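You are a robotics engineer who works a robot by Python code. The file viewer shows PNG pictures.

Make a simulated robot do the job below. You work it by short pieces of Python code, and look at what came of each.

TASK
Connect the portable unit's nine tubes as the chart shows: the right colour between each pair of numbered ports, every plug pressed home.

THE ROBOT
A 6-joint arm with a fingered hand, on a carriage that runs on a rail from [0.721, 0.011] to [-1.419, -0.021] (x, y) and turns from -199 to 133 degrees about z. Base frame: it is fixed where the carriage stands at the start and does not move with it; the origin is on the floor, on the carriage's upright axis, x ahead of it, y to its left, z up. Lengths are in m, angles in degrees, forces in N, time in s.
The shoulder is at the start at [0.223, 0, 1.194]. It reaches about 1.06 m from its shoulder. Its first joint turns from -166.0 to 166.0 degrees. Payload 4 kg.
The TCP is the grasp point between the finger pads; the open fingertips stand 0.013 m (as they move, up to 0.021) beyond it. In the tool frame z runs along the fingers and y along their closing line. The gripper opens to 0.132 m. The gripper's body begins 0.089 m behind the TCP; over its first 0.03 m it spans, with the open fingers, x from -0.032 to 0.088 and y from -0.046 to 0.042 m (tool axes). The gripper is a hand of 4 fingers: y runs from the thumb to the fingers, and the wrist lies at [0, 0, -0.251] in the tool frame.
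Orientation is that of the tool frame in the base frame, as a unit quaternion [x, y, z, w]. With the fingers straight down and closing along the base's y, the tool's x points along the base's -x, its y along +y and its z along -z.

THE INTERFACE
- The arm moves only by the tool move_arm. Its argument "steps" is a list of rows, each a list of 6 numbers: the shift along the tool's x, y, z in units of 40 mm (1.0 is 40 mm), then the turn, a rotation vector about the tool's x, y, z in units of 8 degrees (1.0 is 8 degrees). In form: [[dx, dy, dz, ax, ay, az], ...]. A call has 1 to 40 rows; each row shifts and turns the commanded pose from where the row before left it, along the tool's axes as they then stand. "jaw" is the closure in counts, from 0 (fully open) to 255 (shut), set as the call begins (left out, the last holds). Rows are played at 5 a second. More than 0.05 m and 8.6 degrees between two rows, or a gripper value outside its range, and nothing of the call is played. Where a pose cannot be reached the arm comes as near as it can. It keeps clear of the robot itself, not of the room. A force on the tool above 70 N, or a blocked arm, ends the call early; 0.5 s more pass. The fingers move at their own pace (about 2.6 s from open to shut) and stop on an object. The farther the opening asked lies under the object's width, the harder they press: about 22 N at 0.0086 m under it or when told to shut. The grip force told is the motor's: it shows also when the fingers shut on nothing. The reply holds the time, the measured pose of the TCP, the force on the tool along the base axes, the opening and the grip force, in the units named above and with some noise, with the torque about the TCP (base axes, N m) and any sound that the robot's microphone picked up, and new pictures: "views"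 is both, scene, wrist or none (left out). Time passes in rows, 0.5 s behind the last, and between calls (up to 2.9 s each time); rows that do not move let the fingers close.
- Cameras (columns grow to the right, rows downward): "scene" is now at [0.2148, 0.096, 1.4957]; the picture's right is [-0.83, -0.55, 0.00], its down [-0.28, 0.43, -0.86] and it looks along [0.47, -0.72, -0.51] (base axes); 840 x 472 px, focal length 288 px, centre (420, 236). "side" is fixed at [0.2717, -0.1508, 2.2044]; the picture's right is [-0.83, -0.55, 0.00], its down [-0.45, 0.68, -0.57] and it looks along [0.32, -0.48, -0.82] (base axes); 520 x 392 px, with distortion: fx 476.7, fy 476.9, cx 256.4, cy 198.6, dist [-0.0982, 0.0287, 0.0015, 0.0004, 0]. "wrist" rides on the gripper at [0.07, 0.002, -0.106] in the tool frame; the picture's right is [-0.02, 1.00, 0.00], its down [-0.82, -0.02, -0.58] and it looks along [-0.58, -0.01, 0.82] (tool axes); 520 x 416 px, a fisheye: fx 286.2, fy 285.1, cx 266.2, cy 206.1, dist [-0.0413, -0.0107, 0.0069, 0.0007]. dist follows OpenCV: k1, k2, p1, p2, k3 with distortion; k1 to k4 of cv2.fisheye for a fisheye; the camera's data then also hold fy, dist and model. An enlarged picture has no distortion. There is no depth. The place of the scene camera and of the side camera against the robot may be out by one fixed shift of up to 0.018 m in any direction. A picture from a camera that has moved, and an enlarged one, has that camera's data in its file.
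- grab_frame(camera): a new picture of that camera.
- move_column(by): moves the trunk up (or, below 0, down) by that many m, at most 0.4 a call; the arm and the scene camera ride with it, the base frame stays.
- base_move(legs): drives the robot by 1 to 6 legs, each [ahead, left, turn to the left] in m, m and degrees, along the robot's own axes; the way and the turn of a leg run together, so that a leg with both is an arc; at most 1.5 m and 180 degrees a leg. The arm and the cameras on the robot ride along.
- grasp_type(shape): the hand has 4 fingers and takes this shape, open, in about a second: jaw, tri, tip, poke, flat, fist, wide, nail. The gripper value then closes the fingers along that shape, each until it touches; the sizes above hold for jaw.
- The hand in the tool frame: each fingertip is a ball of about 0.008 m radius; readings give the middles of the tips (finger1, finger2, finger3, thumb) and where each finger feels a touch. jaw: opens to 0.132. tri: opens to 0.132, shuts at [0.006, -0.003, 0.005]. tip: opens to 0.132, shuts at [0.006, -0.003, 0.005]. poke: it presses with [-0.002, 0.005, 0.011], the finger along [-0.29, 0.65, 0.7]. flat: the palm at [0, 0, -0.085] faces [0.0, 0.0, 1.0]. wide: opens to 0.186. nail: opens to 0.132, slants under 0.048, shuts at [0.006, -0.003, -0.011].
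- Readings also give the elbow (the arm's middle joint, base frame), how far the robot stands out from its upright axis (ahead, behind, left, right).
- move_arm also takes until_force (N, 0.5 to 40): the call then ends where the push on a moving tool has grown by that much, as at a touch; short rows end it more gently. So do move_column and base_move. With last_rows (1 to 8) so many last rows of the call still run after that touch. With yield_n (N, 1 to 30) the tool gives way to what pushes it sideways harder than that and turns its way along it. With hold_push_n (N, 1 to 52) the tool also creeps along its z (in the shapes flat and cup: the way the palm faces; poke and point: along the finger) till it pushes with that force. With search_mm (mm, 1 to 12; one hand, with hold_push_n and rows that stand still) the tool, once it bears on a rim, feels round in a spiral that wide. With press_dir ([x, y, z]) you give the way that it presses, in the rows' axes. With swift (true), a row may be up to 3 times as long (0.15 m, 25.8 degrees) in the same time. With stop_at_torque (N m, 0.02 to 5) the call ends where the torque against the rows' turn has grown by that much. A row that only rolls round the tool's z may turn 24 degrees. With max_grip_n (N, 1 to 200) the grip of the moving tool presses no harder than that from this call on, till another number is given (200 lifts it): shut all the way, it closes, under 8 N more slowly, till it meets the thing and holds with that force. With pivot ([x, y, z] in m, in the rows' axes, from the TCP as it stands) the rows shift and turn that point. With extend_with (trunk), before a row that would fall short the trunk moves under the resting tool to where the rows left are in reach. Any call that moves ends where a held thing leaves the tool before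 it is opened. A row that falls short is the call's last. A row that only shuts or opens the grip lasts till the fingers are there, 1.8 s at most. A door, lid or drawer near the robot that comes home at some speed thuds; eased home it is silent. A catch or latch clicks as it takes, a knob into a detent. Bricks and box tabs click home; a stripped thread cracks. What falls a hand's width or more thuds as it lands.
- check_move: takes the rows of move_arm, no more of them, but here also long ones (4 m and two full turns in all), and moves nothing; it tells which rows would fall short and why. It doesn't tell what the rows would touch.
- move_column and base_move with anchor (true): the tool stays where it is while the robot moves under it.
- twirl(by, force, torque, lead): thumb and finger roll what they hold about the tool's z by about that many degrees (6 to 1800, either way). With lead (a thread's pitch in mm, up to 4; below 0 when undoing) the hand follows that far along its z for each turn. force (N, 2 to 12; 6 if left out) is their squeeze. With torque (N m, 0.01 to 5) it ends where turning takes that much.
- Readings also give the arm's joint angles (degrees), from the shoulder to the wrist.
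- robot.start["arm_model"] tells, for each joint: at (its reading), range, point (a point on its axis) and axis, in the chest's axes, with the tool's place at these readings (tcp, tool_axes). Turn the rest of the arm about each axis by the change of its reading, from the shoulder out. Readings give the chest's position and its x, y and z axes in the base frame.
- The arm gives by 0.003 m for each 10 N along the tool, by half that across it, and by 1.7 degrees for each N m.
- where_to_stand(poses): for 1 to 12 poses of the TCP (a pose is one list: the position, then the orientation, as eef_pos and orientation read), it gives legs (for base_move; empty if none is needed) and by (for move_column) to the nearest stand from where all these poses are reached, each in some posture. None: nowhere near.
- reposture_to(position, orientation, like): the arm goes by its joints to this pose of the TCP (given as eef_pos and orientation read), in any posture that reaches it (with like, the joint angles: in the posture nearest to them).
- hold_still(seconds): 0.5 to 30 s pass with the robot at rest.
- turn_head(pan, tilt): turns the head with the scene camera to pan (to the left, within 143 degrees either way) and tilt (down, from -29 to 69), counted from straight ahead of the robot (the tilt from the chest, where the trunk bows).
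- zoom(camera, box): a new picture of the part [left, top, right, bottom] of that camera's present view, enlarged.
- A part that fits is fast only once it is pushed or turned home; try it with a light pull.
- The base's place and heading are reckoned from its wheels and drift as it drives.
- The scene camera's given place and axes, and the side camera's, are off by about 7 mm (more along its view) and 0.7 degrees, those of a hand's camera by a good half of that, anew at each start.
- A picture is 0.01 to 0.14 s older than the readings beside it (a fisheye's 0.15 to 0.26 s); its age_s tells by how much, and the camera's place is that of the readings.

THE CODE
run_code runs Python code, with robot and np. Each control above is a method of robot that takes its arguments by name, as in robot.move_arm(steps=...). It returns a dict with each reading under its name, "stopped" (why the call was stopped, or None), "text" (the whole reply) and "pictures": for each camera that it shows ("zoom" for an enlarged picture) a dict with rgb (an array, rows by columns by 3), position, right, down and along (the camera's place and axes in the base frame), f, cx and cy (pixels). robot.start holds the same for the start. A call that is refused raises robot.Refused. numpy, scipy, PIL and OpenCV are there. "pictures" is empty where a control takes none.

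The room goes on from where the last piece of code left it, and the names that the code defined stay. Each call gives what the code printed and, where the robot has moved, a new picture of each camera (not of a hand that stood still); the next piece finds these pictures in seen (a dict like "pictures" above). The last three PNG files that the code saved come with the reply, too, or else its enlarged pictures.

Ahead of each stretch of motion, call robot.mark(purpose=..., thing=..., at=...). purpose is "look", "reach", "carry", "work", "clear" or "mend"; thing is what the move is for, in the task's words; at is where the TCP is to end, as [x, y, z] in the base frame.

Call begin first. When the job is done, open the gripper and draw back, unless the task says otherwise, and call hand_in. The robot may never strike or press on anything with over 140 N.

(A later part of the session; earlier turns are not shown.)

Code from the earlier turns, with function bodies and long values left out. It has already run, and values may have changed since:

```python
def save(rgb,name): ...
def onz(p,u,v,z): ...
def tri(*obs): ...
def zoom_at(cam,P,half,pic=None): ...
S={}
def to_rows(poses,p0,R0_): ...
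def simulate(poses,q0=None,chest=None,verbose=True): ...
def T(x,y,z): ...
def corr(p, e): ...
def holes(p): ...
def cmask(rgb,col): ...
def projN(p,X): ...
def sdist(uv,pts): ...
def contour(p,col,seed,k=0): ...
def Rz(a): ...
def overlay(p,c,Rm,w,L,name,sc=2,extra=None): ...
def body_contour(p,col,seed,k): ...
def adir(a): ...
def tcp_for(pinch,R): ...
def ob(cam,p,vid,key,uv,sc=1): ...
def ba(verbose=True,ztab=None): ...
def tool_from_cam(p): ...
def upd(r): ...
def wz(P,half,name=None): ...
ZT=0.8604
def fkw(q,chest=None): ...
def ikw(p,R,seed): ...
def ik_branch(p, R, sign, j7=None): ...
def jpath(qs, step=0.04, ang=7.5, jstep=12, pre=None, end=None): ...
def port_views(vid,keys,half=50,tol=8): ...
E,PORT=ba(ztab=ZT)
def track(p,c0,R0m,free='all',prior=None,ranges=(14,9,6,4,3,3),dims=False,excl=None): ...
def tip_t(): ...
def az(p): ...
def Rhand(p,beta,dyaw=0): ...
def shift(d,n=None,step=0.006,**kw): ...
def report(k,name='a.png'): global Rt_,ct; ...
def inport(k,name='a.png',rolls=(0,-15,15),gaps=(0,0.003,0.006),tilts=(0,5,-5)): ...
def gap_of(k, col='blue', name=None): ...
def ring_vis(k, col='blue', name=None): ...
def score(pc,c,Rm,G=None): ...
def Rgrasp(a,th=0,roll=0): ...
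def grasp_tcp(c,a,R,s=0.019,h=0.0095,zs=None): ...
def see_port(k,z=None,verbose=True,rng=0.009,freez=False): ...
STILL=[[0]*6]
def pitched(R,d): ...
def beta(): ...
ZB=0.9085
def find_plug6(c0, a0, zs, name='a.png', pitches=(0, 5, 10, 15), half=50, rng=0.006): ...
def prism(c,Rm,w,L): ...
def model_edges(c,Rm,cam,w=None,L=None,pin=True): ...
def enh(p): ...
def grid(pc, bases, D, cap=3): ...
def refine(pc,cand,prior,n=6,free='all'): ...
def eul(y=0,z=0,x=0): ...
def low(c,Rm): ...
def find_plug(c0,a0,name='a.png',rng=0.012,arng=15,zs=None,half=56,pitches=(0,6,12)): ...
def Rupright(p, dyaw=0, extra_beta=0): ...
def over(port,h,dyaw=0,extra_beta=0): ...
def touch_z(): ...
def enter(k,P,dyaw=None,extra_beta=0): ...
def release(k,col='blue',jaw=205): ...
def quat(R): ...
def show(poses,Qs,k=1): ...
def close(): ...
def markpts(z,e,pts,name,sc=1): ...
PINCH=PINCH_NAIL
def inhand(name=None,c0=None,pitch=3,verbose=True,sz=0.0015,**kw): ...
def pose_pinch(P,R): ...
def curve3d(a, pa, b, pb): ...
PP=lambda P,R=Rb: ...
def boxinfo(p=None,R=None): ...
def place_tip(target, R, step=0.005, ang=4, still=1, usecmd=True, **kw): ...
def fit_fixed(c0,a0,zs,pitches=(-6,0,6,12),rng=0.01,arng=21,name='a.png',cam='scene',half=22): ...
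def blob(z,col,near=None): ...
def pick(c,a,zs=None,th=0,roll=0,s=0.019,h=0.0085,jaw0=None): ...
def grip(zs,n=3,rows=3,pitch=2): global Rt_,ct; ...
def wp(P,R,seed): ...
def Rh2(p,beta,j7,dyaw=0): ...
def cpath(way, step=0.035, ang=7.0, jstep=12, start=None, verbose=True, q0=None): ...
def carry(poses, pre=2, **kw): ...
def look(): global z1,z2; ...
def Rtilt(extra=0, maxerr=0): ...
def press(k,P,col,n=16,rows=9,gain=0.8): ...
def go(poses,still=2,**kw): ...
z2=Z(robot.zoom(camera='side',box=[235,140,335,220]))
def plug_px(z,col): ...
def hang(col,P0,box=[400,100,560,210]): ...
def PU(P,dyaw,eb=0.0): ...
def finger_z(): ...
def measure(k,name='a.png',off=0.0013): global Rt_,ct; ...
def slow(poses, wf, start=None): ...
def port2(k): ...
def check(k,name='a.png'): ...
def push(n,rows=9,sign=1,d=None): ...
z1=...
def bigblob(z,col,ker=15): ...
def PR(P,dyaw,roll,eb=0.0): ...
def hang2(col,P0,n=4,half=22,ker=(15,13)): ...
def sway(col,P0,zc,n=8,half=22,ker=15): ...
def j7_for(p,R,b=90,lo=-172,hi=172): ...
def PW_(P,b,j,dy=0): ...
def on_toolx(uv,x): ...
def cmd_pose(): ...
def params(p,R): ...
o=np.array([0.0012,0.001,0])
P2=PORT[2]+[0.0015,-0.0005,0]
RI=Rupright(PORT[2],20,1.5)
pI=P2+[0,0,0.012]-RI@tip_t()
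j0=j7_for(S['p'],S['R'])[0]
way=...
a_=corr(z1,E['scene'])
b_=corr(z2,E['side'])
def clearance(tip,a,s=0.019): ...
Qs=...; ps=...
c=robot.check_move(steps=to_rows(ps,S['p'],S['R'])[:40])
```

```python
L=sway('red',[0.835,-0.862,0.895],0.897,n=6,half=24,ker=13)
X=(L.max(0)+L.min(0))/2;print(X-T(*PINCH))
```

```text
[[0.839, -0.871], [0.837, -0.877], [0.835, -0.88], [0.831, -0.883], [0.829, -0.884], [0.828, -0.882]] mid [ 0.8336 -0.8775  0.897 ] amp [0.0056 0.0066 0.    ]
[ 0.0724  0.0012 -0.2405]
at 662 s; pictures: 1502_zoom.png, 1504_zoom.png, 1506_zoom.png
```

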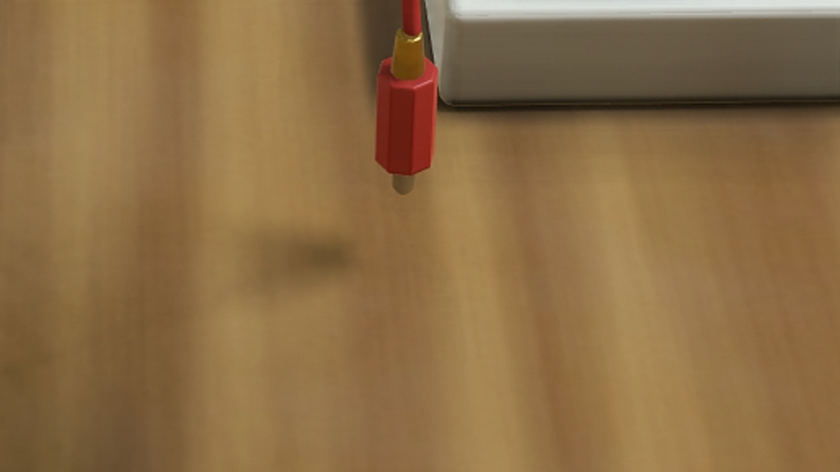

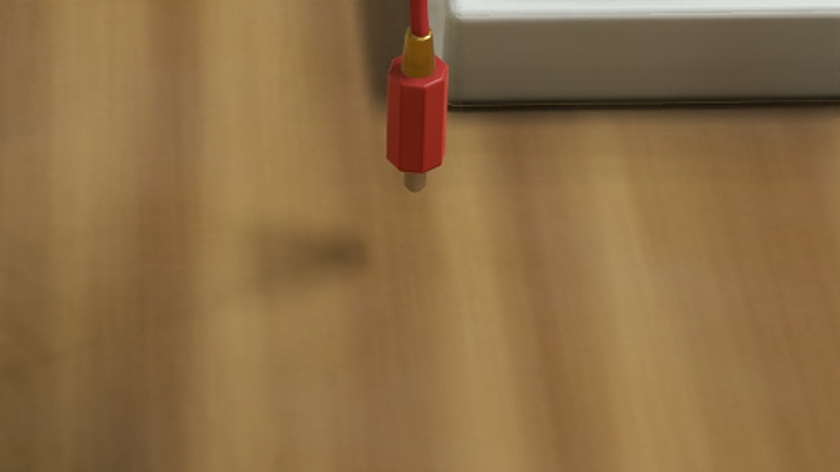

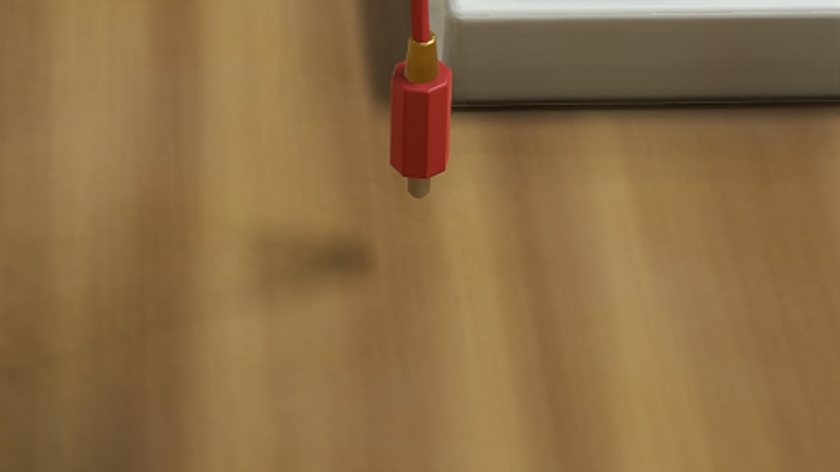

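```python
R0h=S['R'].copy();P0=T(*PINCH);D=np.array([0.001,0.026])
u=np.array([0.08,0.26,0.48,0.70,0.89,1.0]);dz=np.array([0,-0.001,-0.003,-0.006,-0.011,-0.017])
ps=[(pose_pinch(P0+np.r_[D*ui,zi],R0h),R0h) for ui,zi in zip(u,dz)]
ps+=[(pose_pinch(P0+np.r_[D+[0,-0.004],-0.024],R0h),R0h)]
P2=np.array([0.7789,-1.0112,0.9085]);RI=Rupright(PORT[2],22,2.2);pI=P2+[0,0,0.012]-RI@tip_t()
ps2,Qs=cpath([PR([0.762,-0.885,1.094],16,-80),PR([0.762,-0.925,1.063],17,-80),PR([0.763,-0.965,1.028],19,-76),PR([0.767,-0.992,0.996],21,-56,1),PR([0.774,-1.007,0.972],22,-26,2),(pI+[0,0,0.007],RI)],start=ps[-1],step=0.018,ang=7,q0=S['q'])
ps+=ps2;simulate(ps);print(len(ps))
robot.mark(purpose='carry',thing='red tube for 2-9, first plug to port 2',at=[float(v) for v in pI])
r=go(ps);print(r.get('touch'),T(*PINCH))
P=measure(2,off=0.0022);look()
zs_=zoom_at('scene',np.array([0.84,-0.9,0.88]),36);save(zs_['rgb'],'c.png')
```

```text
n 21 ok True err 0.0 
 min [  2.   9. 114. -35. -73.  21.] max [  5.  42. 141. -24. -62. 104.] maxstep [0. 3. 4. 1. 5. 7.] end [  5.  42. 114. -35. -71. 104.]
n 28 ok True err 0.0 
 min [  2.   8. 114. -35. -73.  21.] max [  5.  42. 142. -24. -62. 104.] maxstep [0. 3. 2. 1. 1. 7.] end [  5.  42. 114. -35. -71. 104.]
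28
t 667.9 p [0.7846, -1.0197, 0.9739] F [-0.4, 0.0, 0.0] M [0.01, 0.07, -0.01] w 0.0018 gf 18.2 q [4.8, 41.7, 0.0, 114.3, -34.7, -71.3, 104.2] stopped None
  miss mm [ 2.3  2.  -1.5] deg [ 0.23 -0.16  0.11]
[None, [-0.0187, 0.0072, -0.0121], [-0.0182, -0.0066, -0.0119], None] [ 0.7812 -1.0089  0.9549]
finger z -0.0118 touch z -0.0121 prior -0.0104
in hand: centre [-0.0238 -0.0015 -0.0105] pitch -3.9 side 0.6 roll 2.7 tip [-0.0462 -0.0013 -0.012 ] score 660 med 0.27
port 2 [ 0.7801 -1.0106  0.9085] off mm [1.3 0.6 0. ] ring d 18.14 n 405 by size [1.  1.2 1. ]
tip-port mm [ 1.1  2.  18.1] axis [-0.018  0.041 -0.999] beta -1.3
at 672 s; pictures: scene, wrist, side, a.png, b.png, c.png
```

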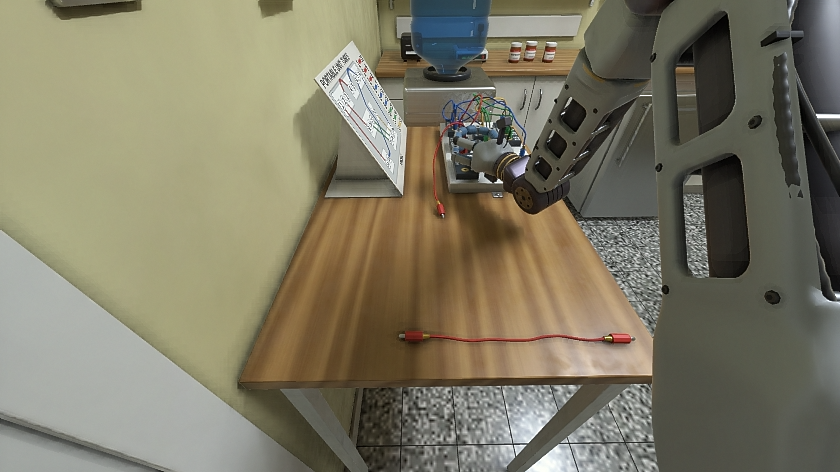

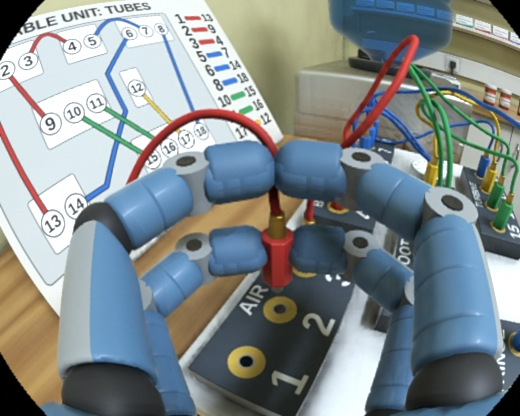

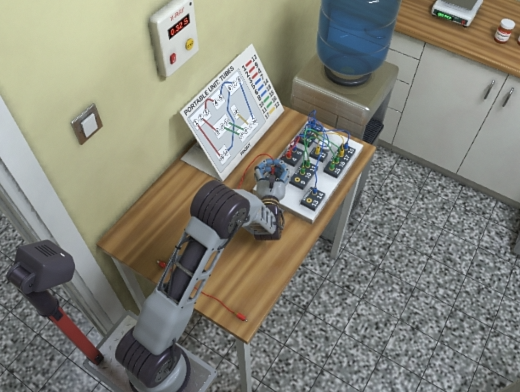

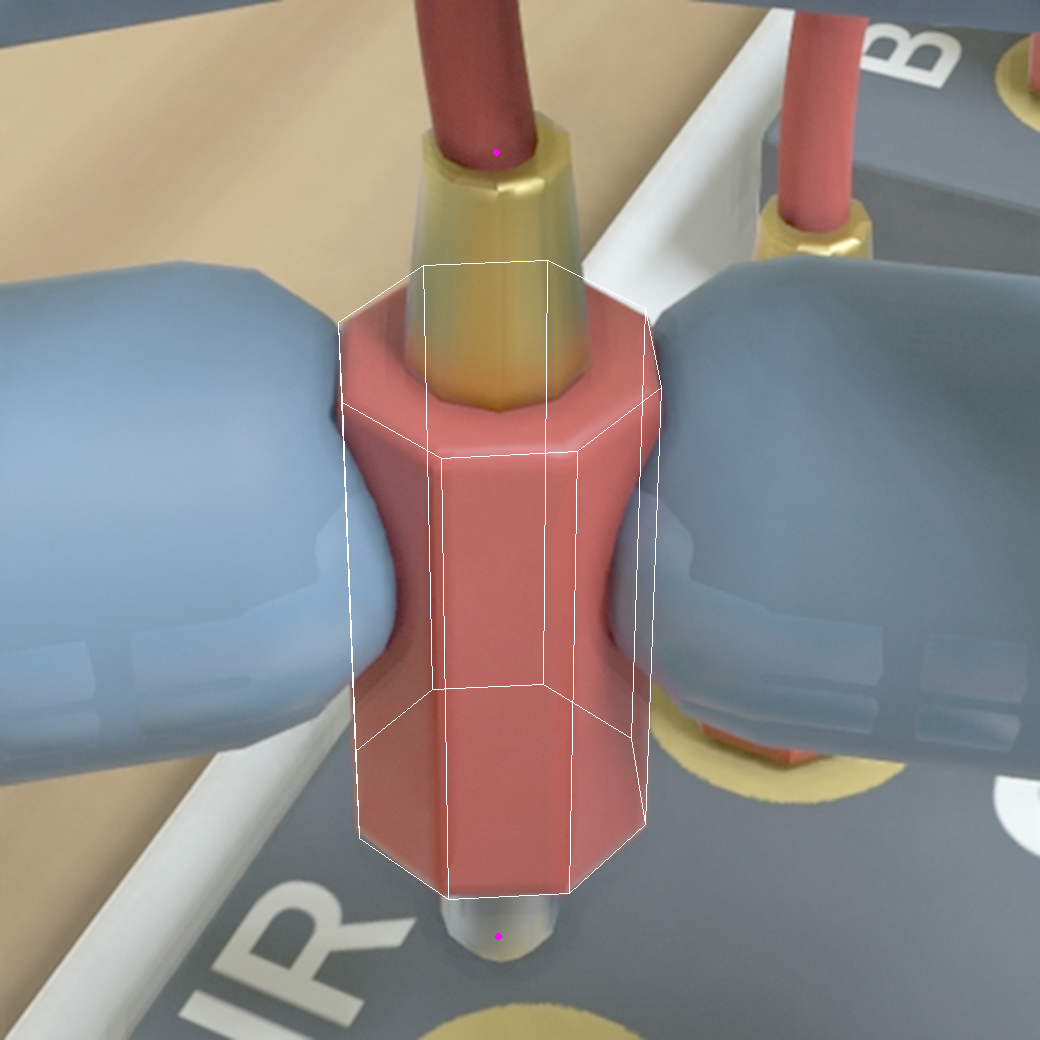

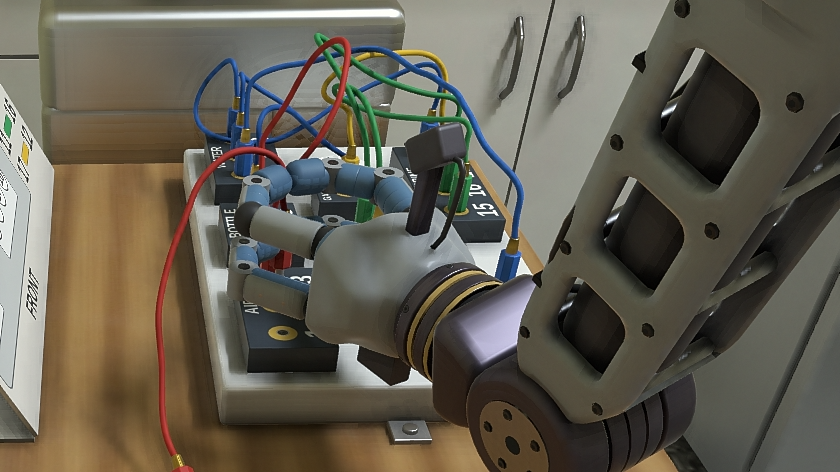

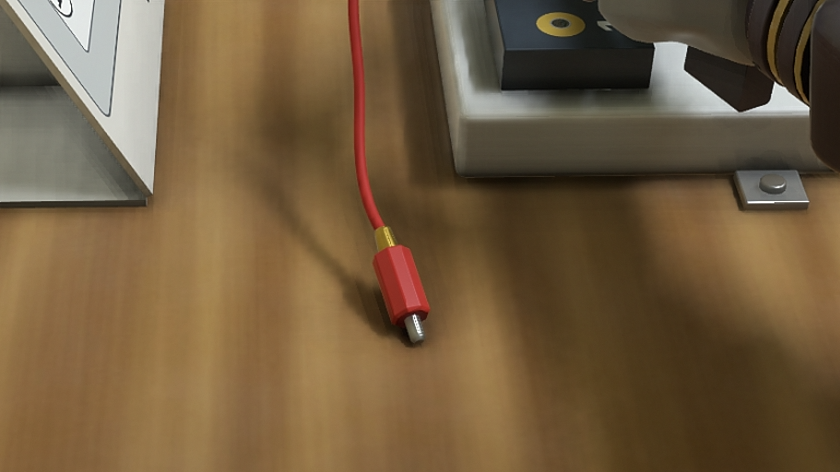

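```python
r=place_tip(P+[0,0,0.002],Rtilt(2.3),step=0.008,still=2)
P=check(2);print(r.get('touch'));boxinfo()
```

```text
t 675.8 p [0.7827, -1.0219, 0.9571] F [0.0, 0.1, -0.2] M [0.02, 0.03, 0.03] w 0.0018 gf 17.7 q [5.0, 44.0, 0.0, 113.6, -34.5, -73.1, 102.9] stopped None
  miss mm [-2.7 -2.1 -0.1] deg [-0.19 -0.08 -0.12]
port 2 [ 0.7784 -1.0117  0.9085] off mm [-0.3 -0.6  0. ] ring d 18.0 n 349 by size [-0.3 -0.6 -0. ]
tip-port mm [-1.  -1.1  1.8] ahead 0.5 left -1.4 axis [-0.018  0.032 -0.999] beta -1.8
[None, [-0.0175, 0.0072, -0.0122], [-0.0179, -0.006, -0.0123], None]
box bottom corners [[0.7384, -0.9285, 0.9008], [0.7237, -0.9012, 0.8998], [0.7261, -0.9351, 0.9006], [0.7114, -0.9079, 0.8997]]
at 676 s; pictures: scene, wrist, side, a.png
```

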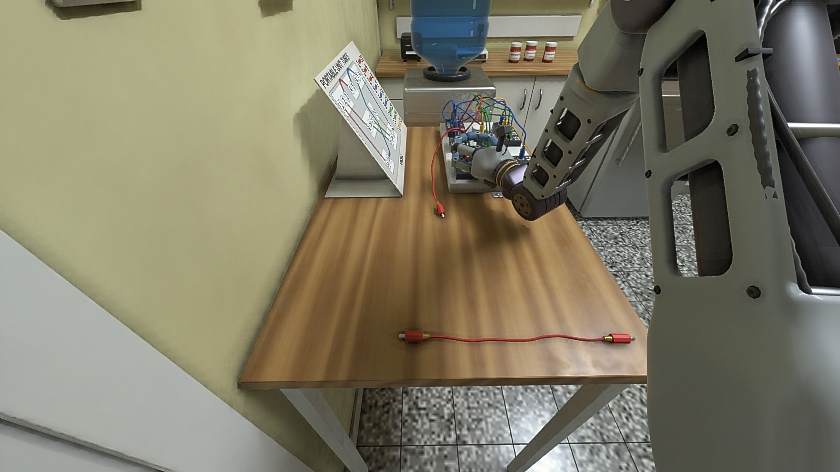

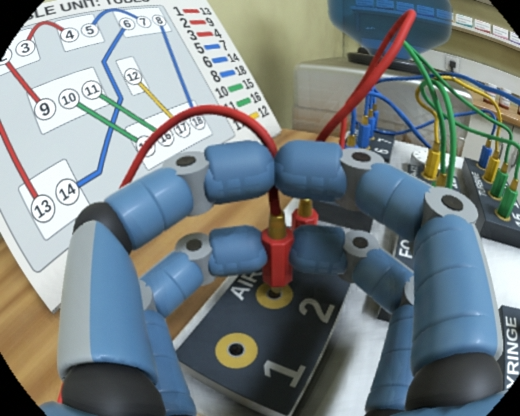

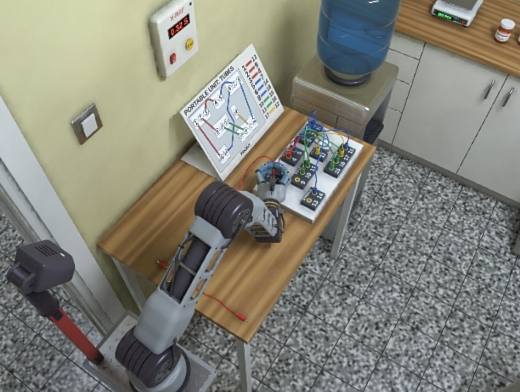

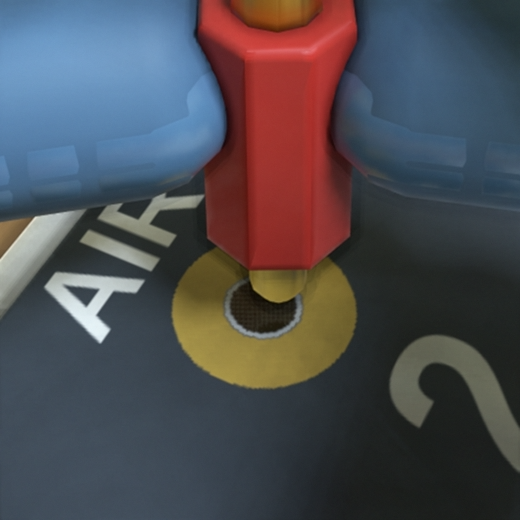

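```python
d=(P-T(*tip_t()))*[1,1,0]
r=shift(d,n=1,extra=STILL*2)
P=check(2)
```

```text
t 680.0 p [0.7827, -1.0195, 0.9567] F [-0.3, 0.0, -0.7] M [0.0, 0.04, -0.03] w 0.0018 gf 18.0 q [4.8, 43.9, 0.0, 113.8, -34.4, -73.2, 102.8] stopped None
  moved mm [ 1.4  3.3 -0.4] asked [ 1.   1.1 -0. ]
port 2 [ 0.7784 -1.0093  0.9085] off mm [-0.3  1.9  0. ] ring d 17.95 n 342 by size [-0.2  1.7 -0.3]
tip-port mm [ 0.3 -0.1  1.6] ahead 0.3 left 0.2 axis [-0.018  0.032 -0.999] beta -1.8
at 681 s; pictures: scene, wrist, side, a.png
```

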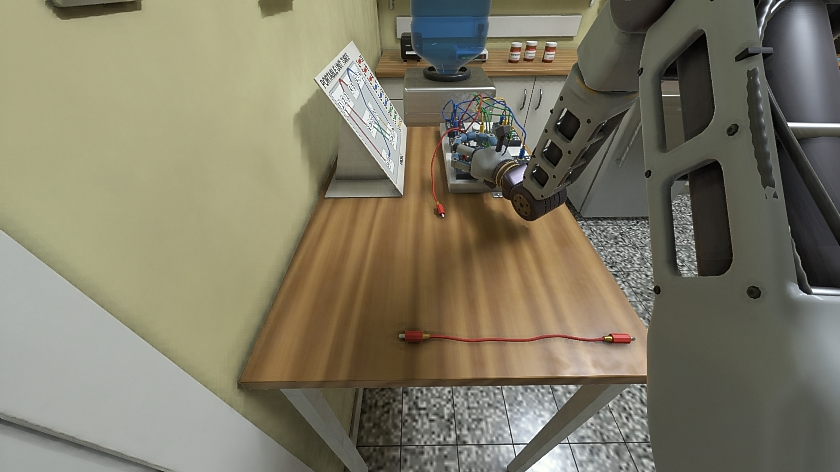

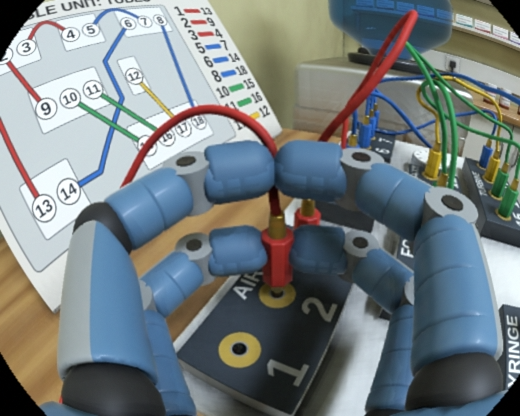

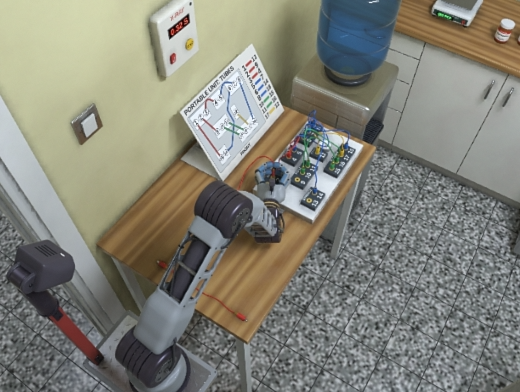

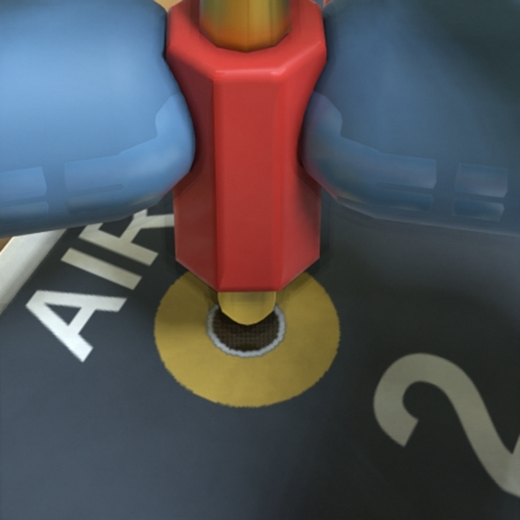

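```python
r=press(2,P,'red',gain=0.5);print(r.get('heard'))
if r.get('heard')=='snap':
    release(2,'red',jaw=214)
    zs_=zoom_at('scene',np.array([0.84,-0.88,0.88]),24);save(zs_['rgb'],'b.png')
    zc=zoom_at('side',np.array([0.83,-0.93,0.9]),36);save(zc['rgb'],'c.png')
```

```text
t 682.7 p [0.7833, -1.0202, 0.9439] F [2.1, 0.2, 12.6] M [0.13, 0.0, -0.05] w 0.0014 gf 17.8 q [4.8, 45.9, 0.0, 113.3, -34.1, -74.6, 101.8] stopped None
  mean [0.8, -0.03, 9.37] heard snap
tip-port mm [  0.8  -1.9 -11.8] [None, [-0.0174, 0.0067, -0.0121], [-0.0184, -0.0065, -0.0117], None]
snap
spring mm [-0.4 -1.   7. ]
t 683.3 p [0.7832, -1.0204, 0.9444] F [1.9, 1.0, 5.0] M [0.01, -0.04, -0.04] w 0.0014 gf 17.8 q [4.8, 45.6, 0.0, 113.4, -34.2, -74.3, 102.0] stopped None
  moved mm [ 0.8  0.4 -0. ] asked [-0.2 -0.5  5.5]
t 685.1 p [0.7831, -1.0204, 0.9444] F [0.3, -1.2, 0.4] M [-0.01, 0.02, 0.0] w 0.0218 gf 0.1 q [4.8, 45.6, 0.0, 113.4, -34.2, -74.2, 102.1] stopped None
heard None
ring showing mm 3.15 [3.  3.2 3.2 3.1 2.9 3.8 4.4]
at 685 s; pictures: scene, wrist, side, a.png, b.png, c.png
```

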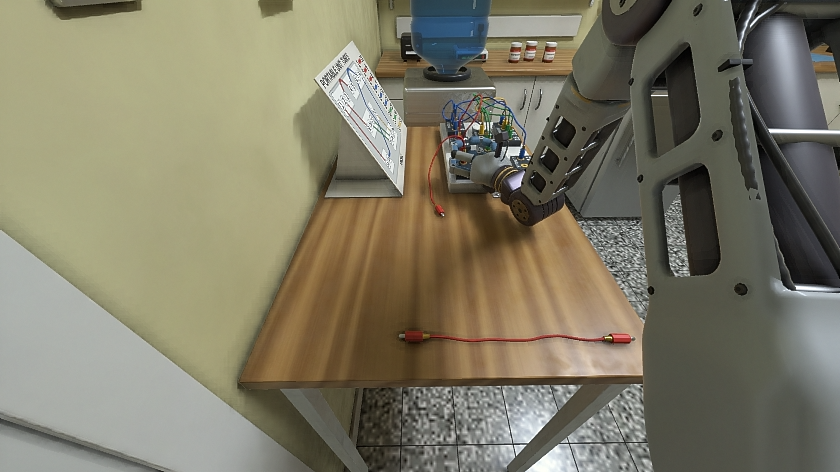

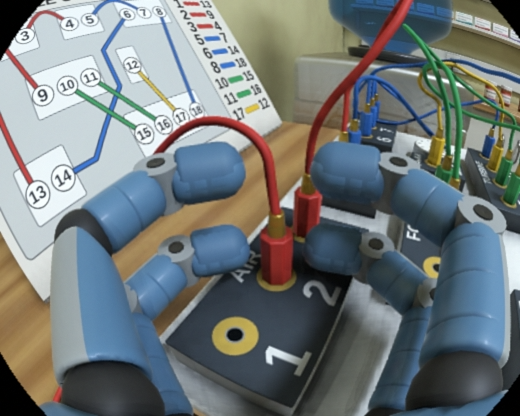

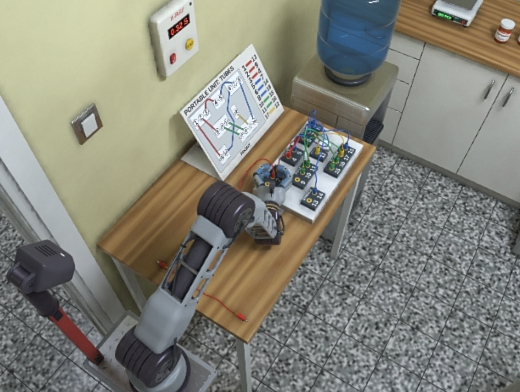

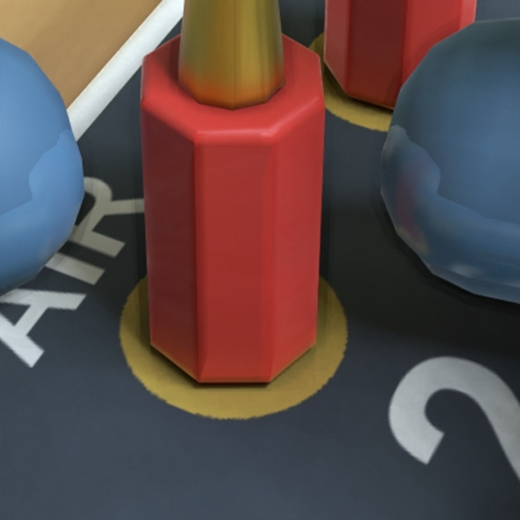

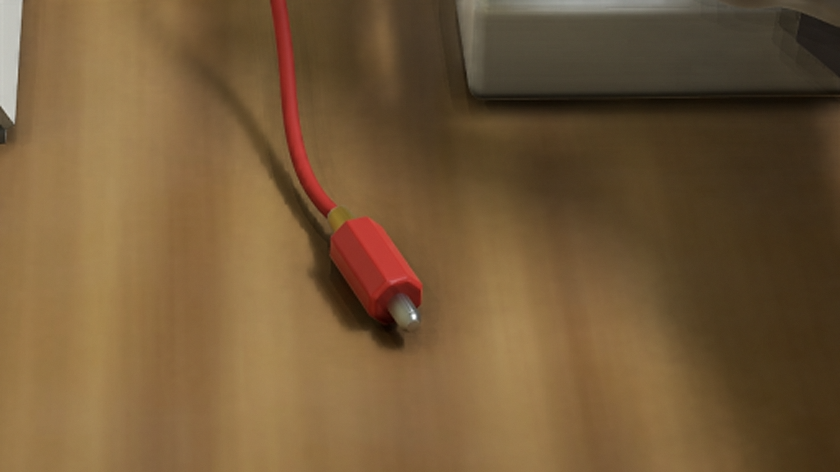

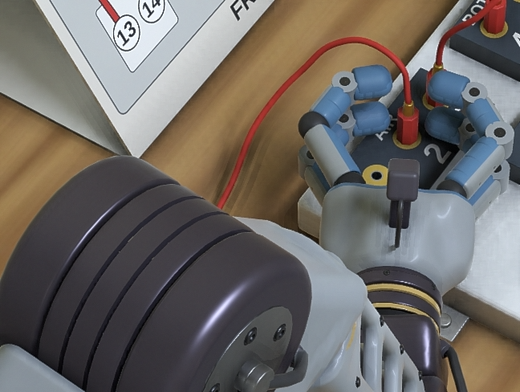

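```python
a=corr(zs_,E['scene']);h=ZT+0.0065
t_,c_,k_=[onz(a,*v,h)+o for v in ((413,325),(375,269),(335,213))]
cG=c_;aG=np.degrees(np.arctan2(*(t_-k_)[1::-1]))%360;print(t_,c_,k_,aG,'clear',clearance(t_[:2],aG))
Rg=Rgrasp(aG,0.2);pg=grasp_tcp(cG,aG,Rg,h=0.008,zs=ZT);jf,e=j7_for(pg,Rg);print(pg,jf,e)
ps,Qs=cpath([(T(0.014,0,-0.035),S['R']),([0.765,-0.945,1.005],8,90,13),([0.778,-0.90,1.03],28,88,0),([0.812,-0.875,1.015],60,76,0),(pg+[-0.003,0.006,0.085],85,jf+1,0),(pg+[0,0,0.04],90,jf,0)],step=0.04,ang=7.8)
show(ps,Qs,2);print(len(ps))
c=robot.check_move(steps=to_rows(ps,S['p'],S['R'])[:40]);print(c['text'][:200])
if c['text'].startswith('every row'):
    robot.mark(purpose='reach',thing='red tube for 2-9, second plug',at=[float(v) for v in pg])
    r=go(ps,jaw=214)
    cG,aG=find_plug(cG,aG,'a.png',rng=0.009,arng=9,zs=ZT,pitches=(0,6));look()
    print('clear',clearance((cG+0.0225*adir(aG))[:2],aG))
```

```text
[ 0.8381 -0.8433  0.8669] [ 0.8459 -0.8644  0.8669] [ 0.8545 -0.8865  0.8669] 110.80758560422184 clear 0.010111505612026969
[ 0.8532 -0.8878  0.8573] 83.79999999998546 0.20072692995079267
n 18 ok True err 0.0 
 min [-14.   8.  89. -36. -76.  76.] max [  7.  46. 133.   0.  56. 102.] maxstep [ 4.  8.  7.  9. 11.  5.] end [-14.  35.  89.   0.  56.  84.]
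[ 0.777 -1.012  0.946] b -2 [  6.  45. 115. -35. -75. 102.]
[ 0.765 -0.965  0.982] b 2 [  6.  34. 125. -32. -71. 101.]
[ 0.766 -0.93   1.015] b 13 [ -0.  21. 132. -18. -51.  98.]
[ 0.775 -0.904  1.029] b 25 [ -6.  12. 131.  -1. -28.  89.]
[ 0.787 -0.888  1.028] b 38 [ -8.   8. 126.  -0.  -6.  84.]
[ 0.801 -0.878  1.022] b 51 [ -9.   9. 118.   0.  13.  78.]
[ 0.82  -0.875  1.008] b 65 [-11.  15. 108.   0.  33.  77.]
[ 0.843 -0.879  0.968] b 79 [-13.  24.  97.   0.  48.  83.]
[ 0.853 -0.886  0.909] b 89 [-14.  34.  90.   0.  55.  84.]
18
every row is in reach
fingertips at the last pose, as now bent (base frame): [[0.841, -0.911, 0.907], [0.828, -0.878, 0.907], [0.864, -0.864, 0.907], [0.876, -0.899, 0.907]]
t 689.2 p [0.8547, -0.8861, 0.8951] F [1.1, -0.5, 0.5] M [0.02, 0.02, -0.01] w 0.0217 gf 0.1 q [-14.2, 35.0, 0.0, 89.9, -0.4, 55.1, 84.2] stopped None
  miss mm [ 1.8  2.2 -0.6] deg [-0.06  0.32  0.08]
plug at [ 0.8462 -0.8638  0.8677] a 110.8 pin down 2.0 score 568 med 0.22 in tool [-0.0235  0.0003  0.0291]
clear 0.010621578435365089
at 689 s; pictures: scene, wrist, side, a.png, b.png, c.png
```

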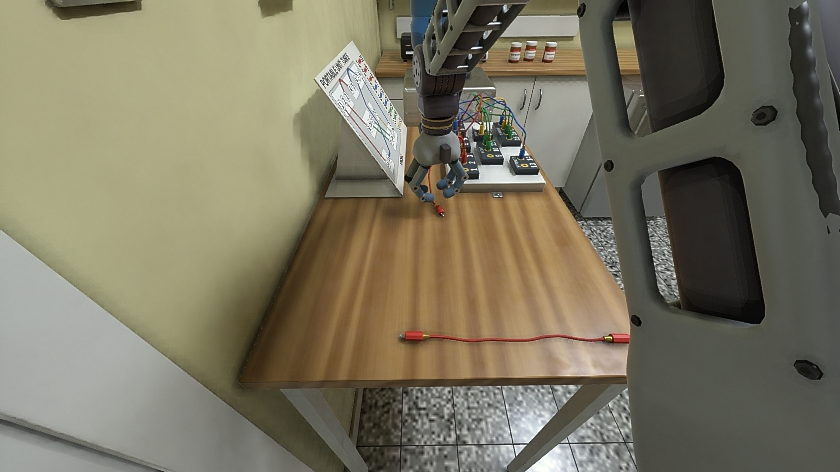

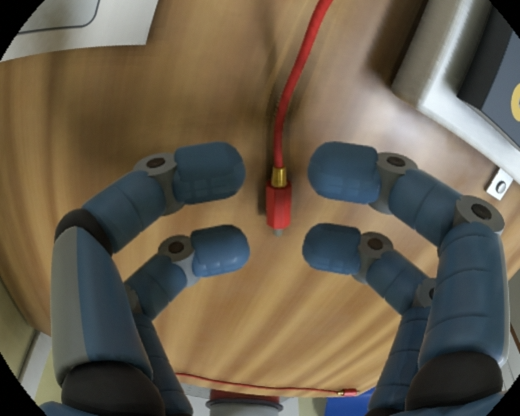

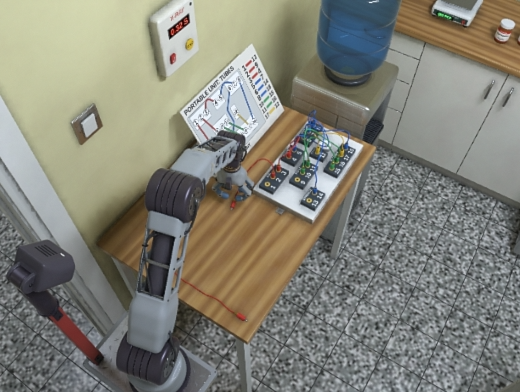

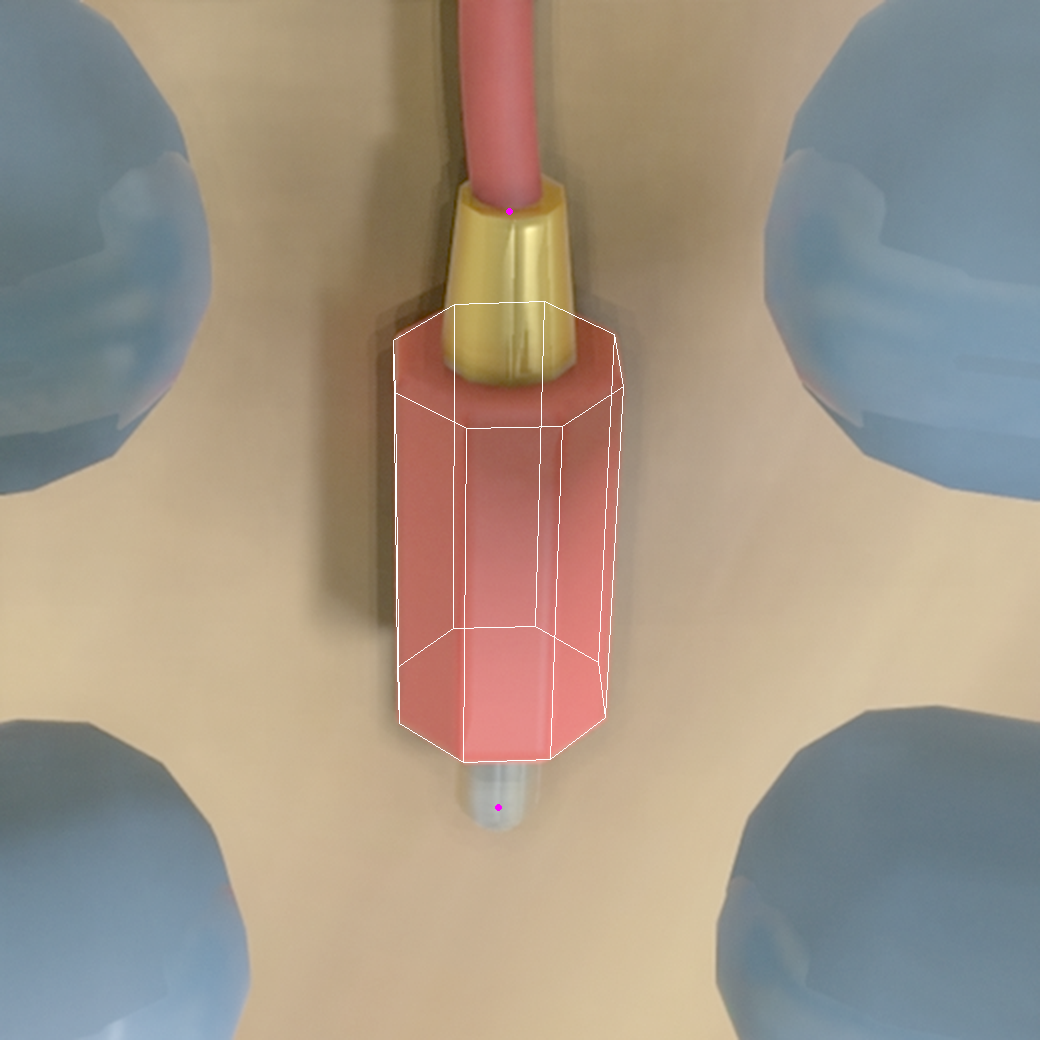

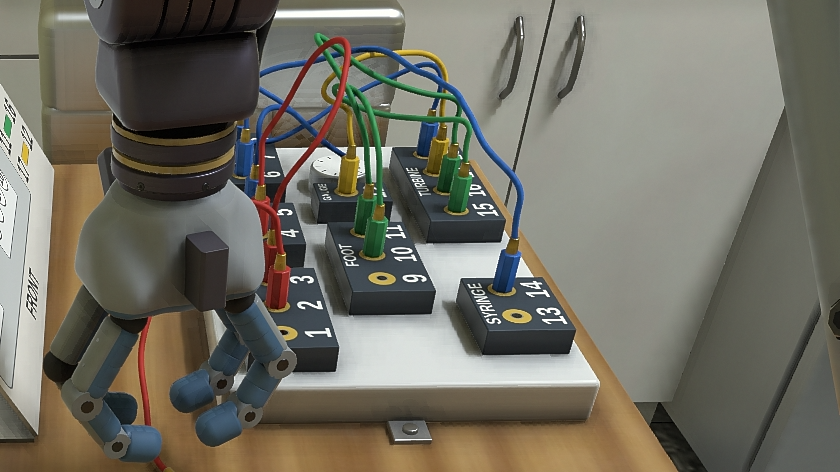

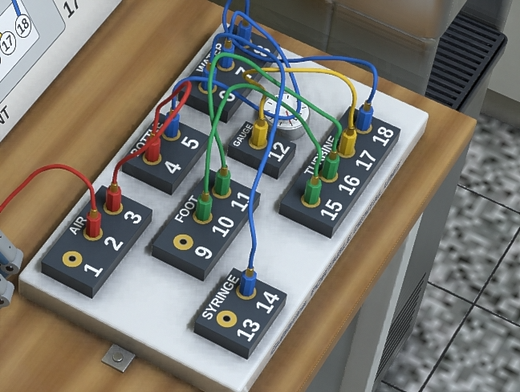

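```python
r=pick(cG,aG,zs=ZT,th=0.8,h=0.0083,s=0.020)
grip(ZT,n=3,rows=2,pitch=0)
```

```text
t 690.3 p [0.8522, -0.8892, 0.8571] F [-0.9, -0.5, 0.5] M [-0.01, 0.02, -0.02] w 0.0218 gf 0.0 q [-13.8, 38.3, 0.0, 90.4, -0.2, 51.8, 83.7] stopped None
  miss mm [-1.6 -2.3 -0.5] deg [-0.34 -0.09  0.22]
pinch height 0.0077 plug in tool [-0.027  -0.0039 -0.0105] [None, None, None, [0.0191, -0.0187, -0.0029]]
t 691.2 p [0.8525, -0.8893, 0.8566] F [-0.6, 0.8, 3.8] M [-0.04, -0.05, -0.01] w 0.022 gf 0.2 q [-13.8, 38.3, 0.0, 90.5, -0.2, 51.6, 83.6] stopped None
pinch height 0.0072 [[0.0182, 0.0181, -0.0032], [-0.0175, 0.0167, -0.0033], [-0.0176, -0.0187, -0.003], [0.0176, -0.018, -0.003]]
t 692.7 p [0.8525, -0.8909, 0.8586] F [-0.4, -0.8, 4.2] M [-0.12, 0.0, -0.04] w 0.0037 gf 4.6 q [-13.7, 38.3, 0.0, 90.1, 0.0, 52.1, 83.5] stopped None
pinch height 0.0087 [[0.018, 0.0069, -0.0099], [-0.0184, 0.0145, -0.0114], [-0.0171, -0.0127, -0.0102], [0.0179, -0.0094, -0.0109]] [[0.018, 0.0068, -0.0019], [-0.0182, 0.0075, -0.0108], [-0.0183, -0.0057, -0.0111], [0.0209, -0.0046, -0.0023]]
in hand: centre [-0.0265 -0.0016 -0.0098] pitch 0.0 side 0.4 roll -7.0 tip [-0.049  -0.0014 -0.0098] score 680 med 0.38
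touch z -0.011085000000000003
at 693 s; pictures: scene, wrist, side, a.png
```

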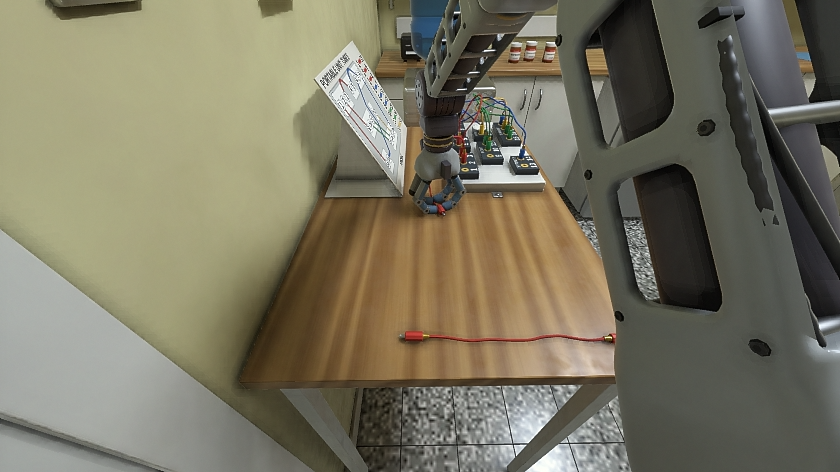

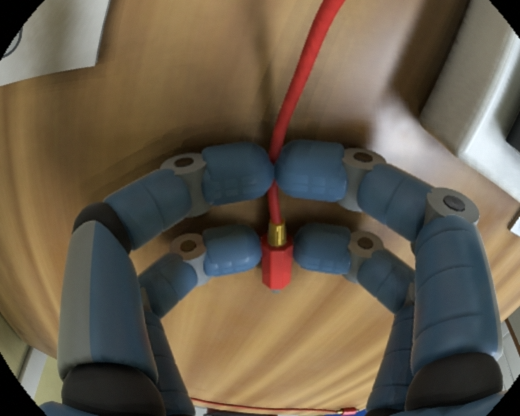

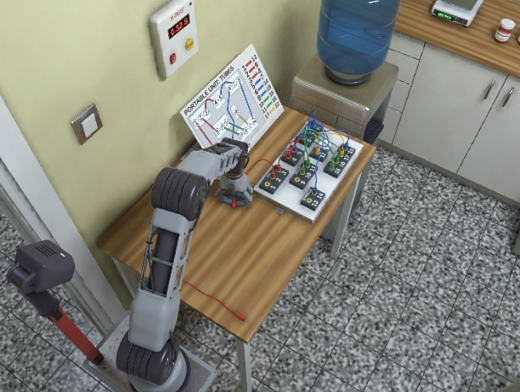

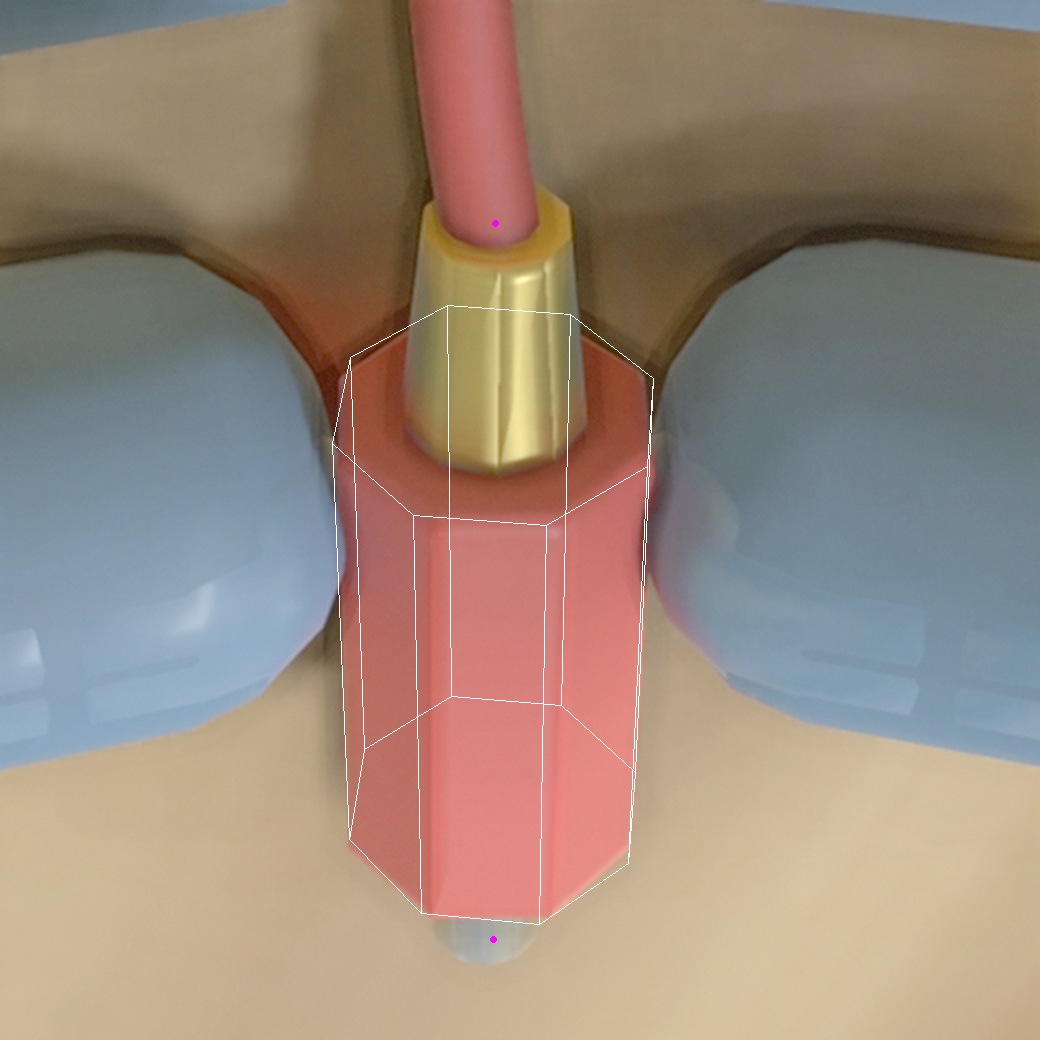

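```python
P9=PORT[9]+[0.0008,0,0]
RI=Rupright(PORT[9],4,0.5);pI=P9+[0,0,0.012]-RI@tip_t();boxinfo(pI-[0,0,0.022],RI)
j0=j7_for(S['p'],S['R'])[0]
way=[(S['p']+[-0.001,0.001,0.022],89,j0,0),PW_([0.838,-0.872,0.955],76,84),PW_([0.79,-0.885,1.02],50,86),PW_([0.735,-0.93,1.035],22,89,0),PW_([0.709,-1.0,1.008],5,90,2),(pI+[0,0.002,0.018],RI)]
ps,Qs=cpath(way,step=0.028,ang=7.3,ramp=3)
show(ps,Qs,2);print(len(ps))
c=robot.check_move(steps=to_rows(ps,S['p'],S['R'])[:40]);print(c['text'][:200])
if c['text'].startswith('every row'):
    robot.mark(purpose='carry',thing='red tube for 2-9, second plug to port 9',at=[float(v) for v in pI])
    r=carry(ps,pre=2,jaw=255,max_grip_n=18)
    if not r['stopped']:P=measure(9,off=0.0024)
    look()
```

```text
box bottom corners [[0.7023, -0.9535, 0.8954], [0.7, -0.9226, 0.8957], [0.6884, -0.9546, 0.8953], [0.6861, -0.9236, 0.8956]]
n 19 ok True err 0.0 
 min [-14.  11.  90.  -7. -62.  83.] max [  2.  39. 126.   0.  53.  94.] maxstep [ 1.  5.  4.  1. 11.  1.] end [  2.  39. 113.  -7. -62.  94.]
[ 0.852 -0.891  0.866] b 90 [-14.  38.  90.  -0.  53.  84.]
[ 0.848 -0.89   0.912] b 84 [-13.  31.  94.   0.  49.  84.]
[ 0.838 -0.893  0.964] b 72 [-12.  22. 102.   0.  38.  84.]
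[ 0.811 -0.9    1.006] b 58 [-10.  15. 110.   0.  24.  85.]
[ 0.782 -0.91   1.03 ] b 45 [ -7.  11. 118.   0.   6.  86.]
[ 0.753 -0.928  1.044] b 31 [ -4.  11. 123.  -0. -13.  88.]
[ 0.728 -0.958  1.046] b 18 [ -2.  17. 126.  -0. -35.  90.]
[ 0.71  -1.005  1.029] b 6 [  1.  28. 122.  -3. -54.  92.]
[ 0.703 -1.045  1.   ] b 1 [  2.  37. 116.  -6. -61.  93.]
[ 0.703 -1.057  0.987] b 1 [  2.  39. 113.  -7. -62.  94.]
19
every row is in reach
fingertips at the last pose, as now bent (base frame): [[0.695, -1.045, 1.002], [0.689, -1.045, 0.966], [0.714, -1.044, 0.967], [0.71, -1.044, 1.002]]
cmd-meas mm [0. 0. 0.]
t 700.4 p [0.702, -1.0563, 0.9843] F [0.0, 0.9, 0.0] M [0.0, 0.0, 0.02] w 0.0021 gf 18.0 q [2.5, 39.9, 0.0, 113.3, -6.6, -62.8, 93.6] stopped None
  miss mm [-1.3  0.1 -2.5] touch [None, [-0.0173, 0.0053, -0.0121], [-0.0177, -0.0075, -0.0122], None] heard None
finger z -0.0121 touch z -0.0122 prior -0.0104
in hand: centre [-0.0275 -0.0018 -0.0103] pitch 0.6 side 0.8 roll -5.8 tip [-0.05   -0.0015 -0.0101] score 636 med 0.27
port 9 [ 0.7051 -1.0485  0.9085] off mm [2.  0.4 0. ] ring d 18.17 n 380 by size [1.9 1.2 1.3]
tip-port mm [-2.1  2.1 26.6] axis [-0.002 -0.001 -1.   ] beta 0.6
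at 700 s; pictures: scene, wrist, side, a.png, b.png, c.png
```

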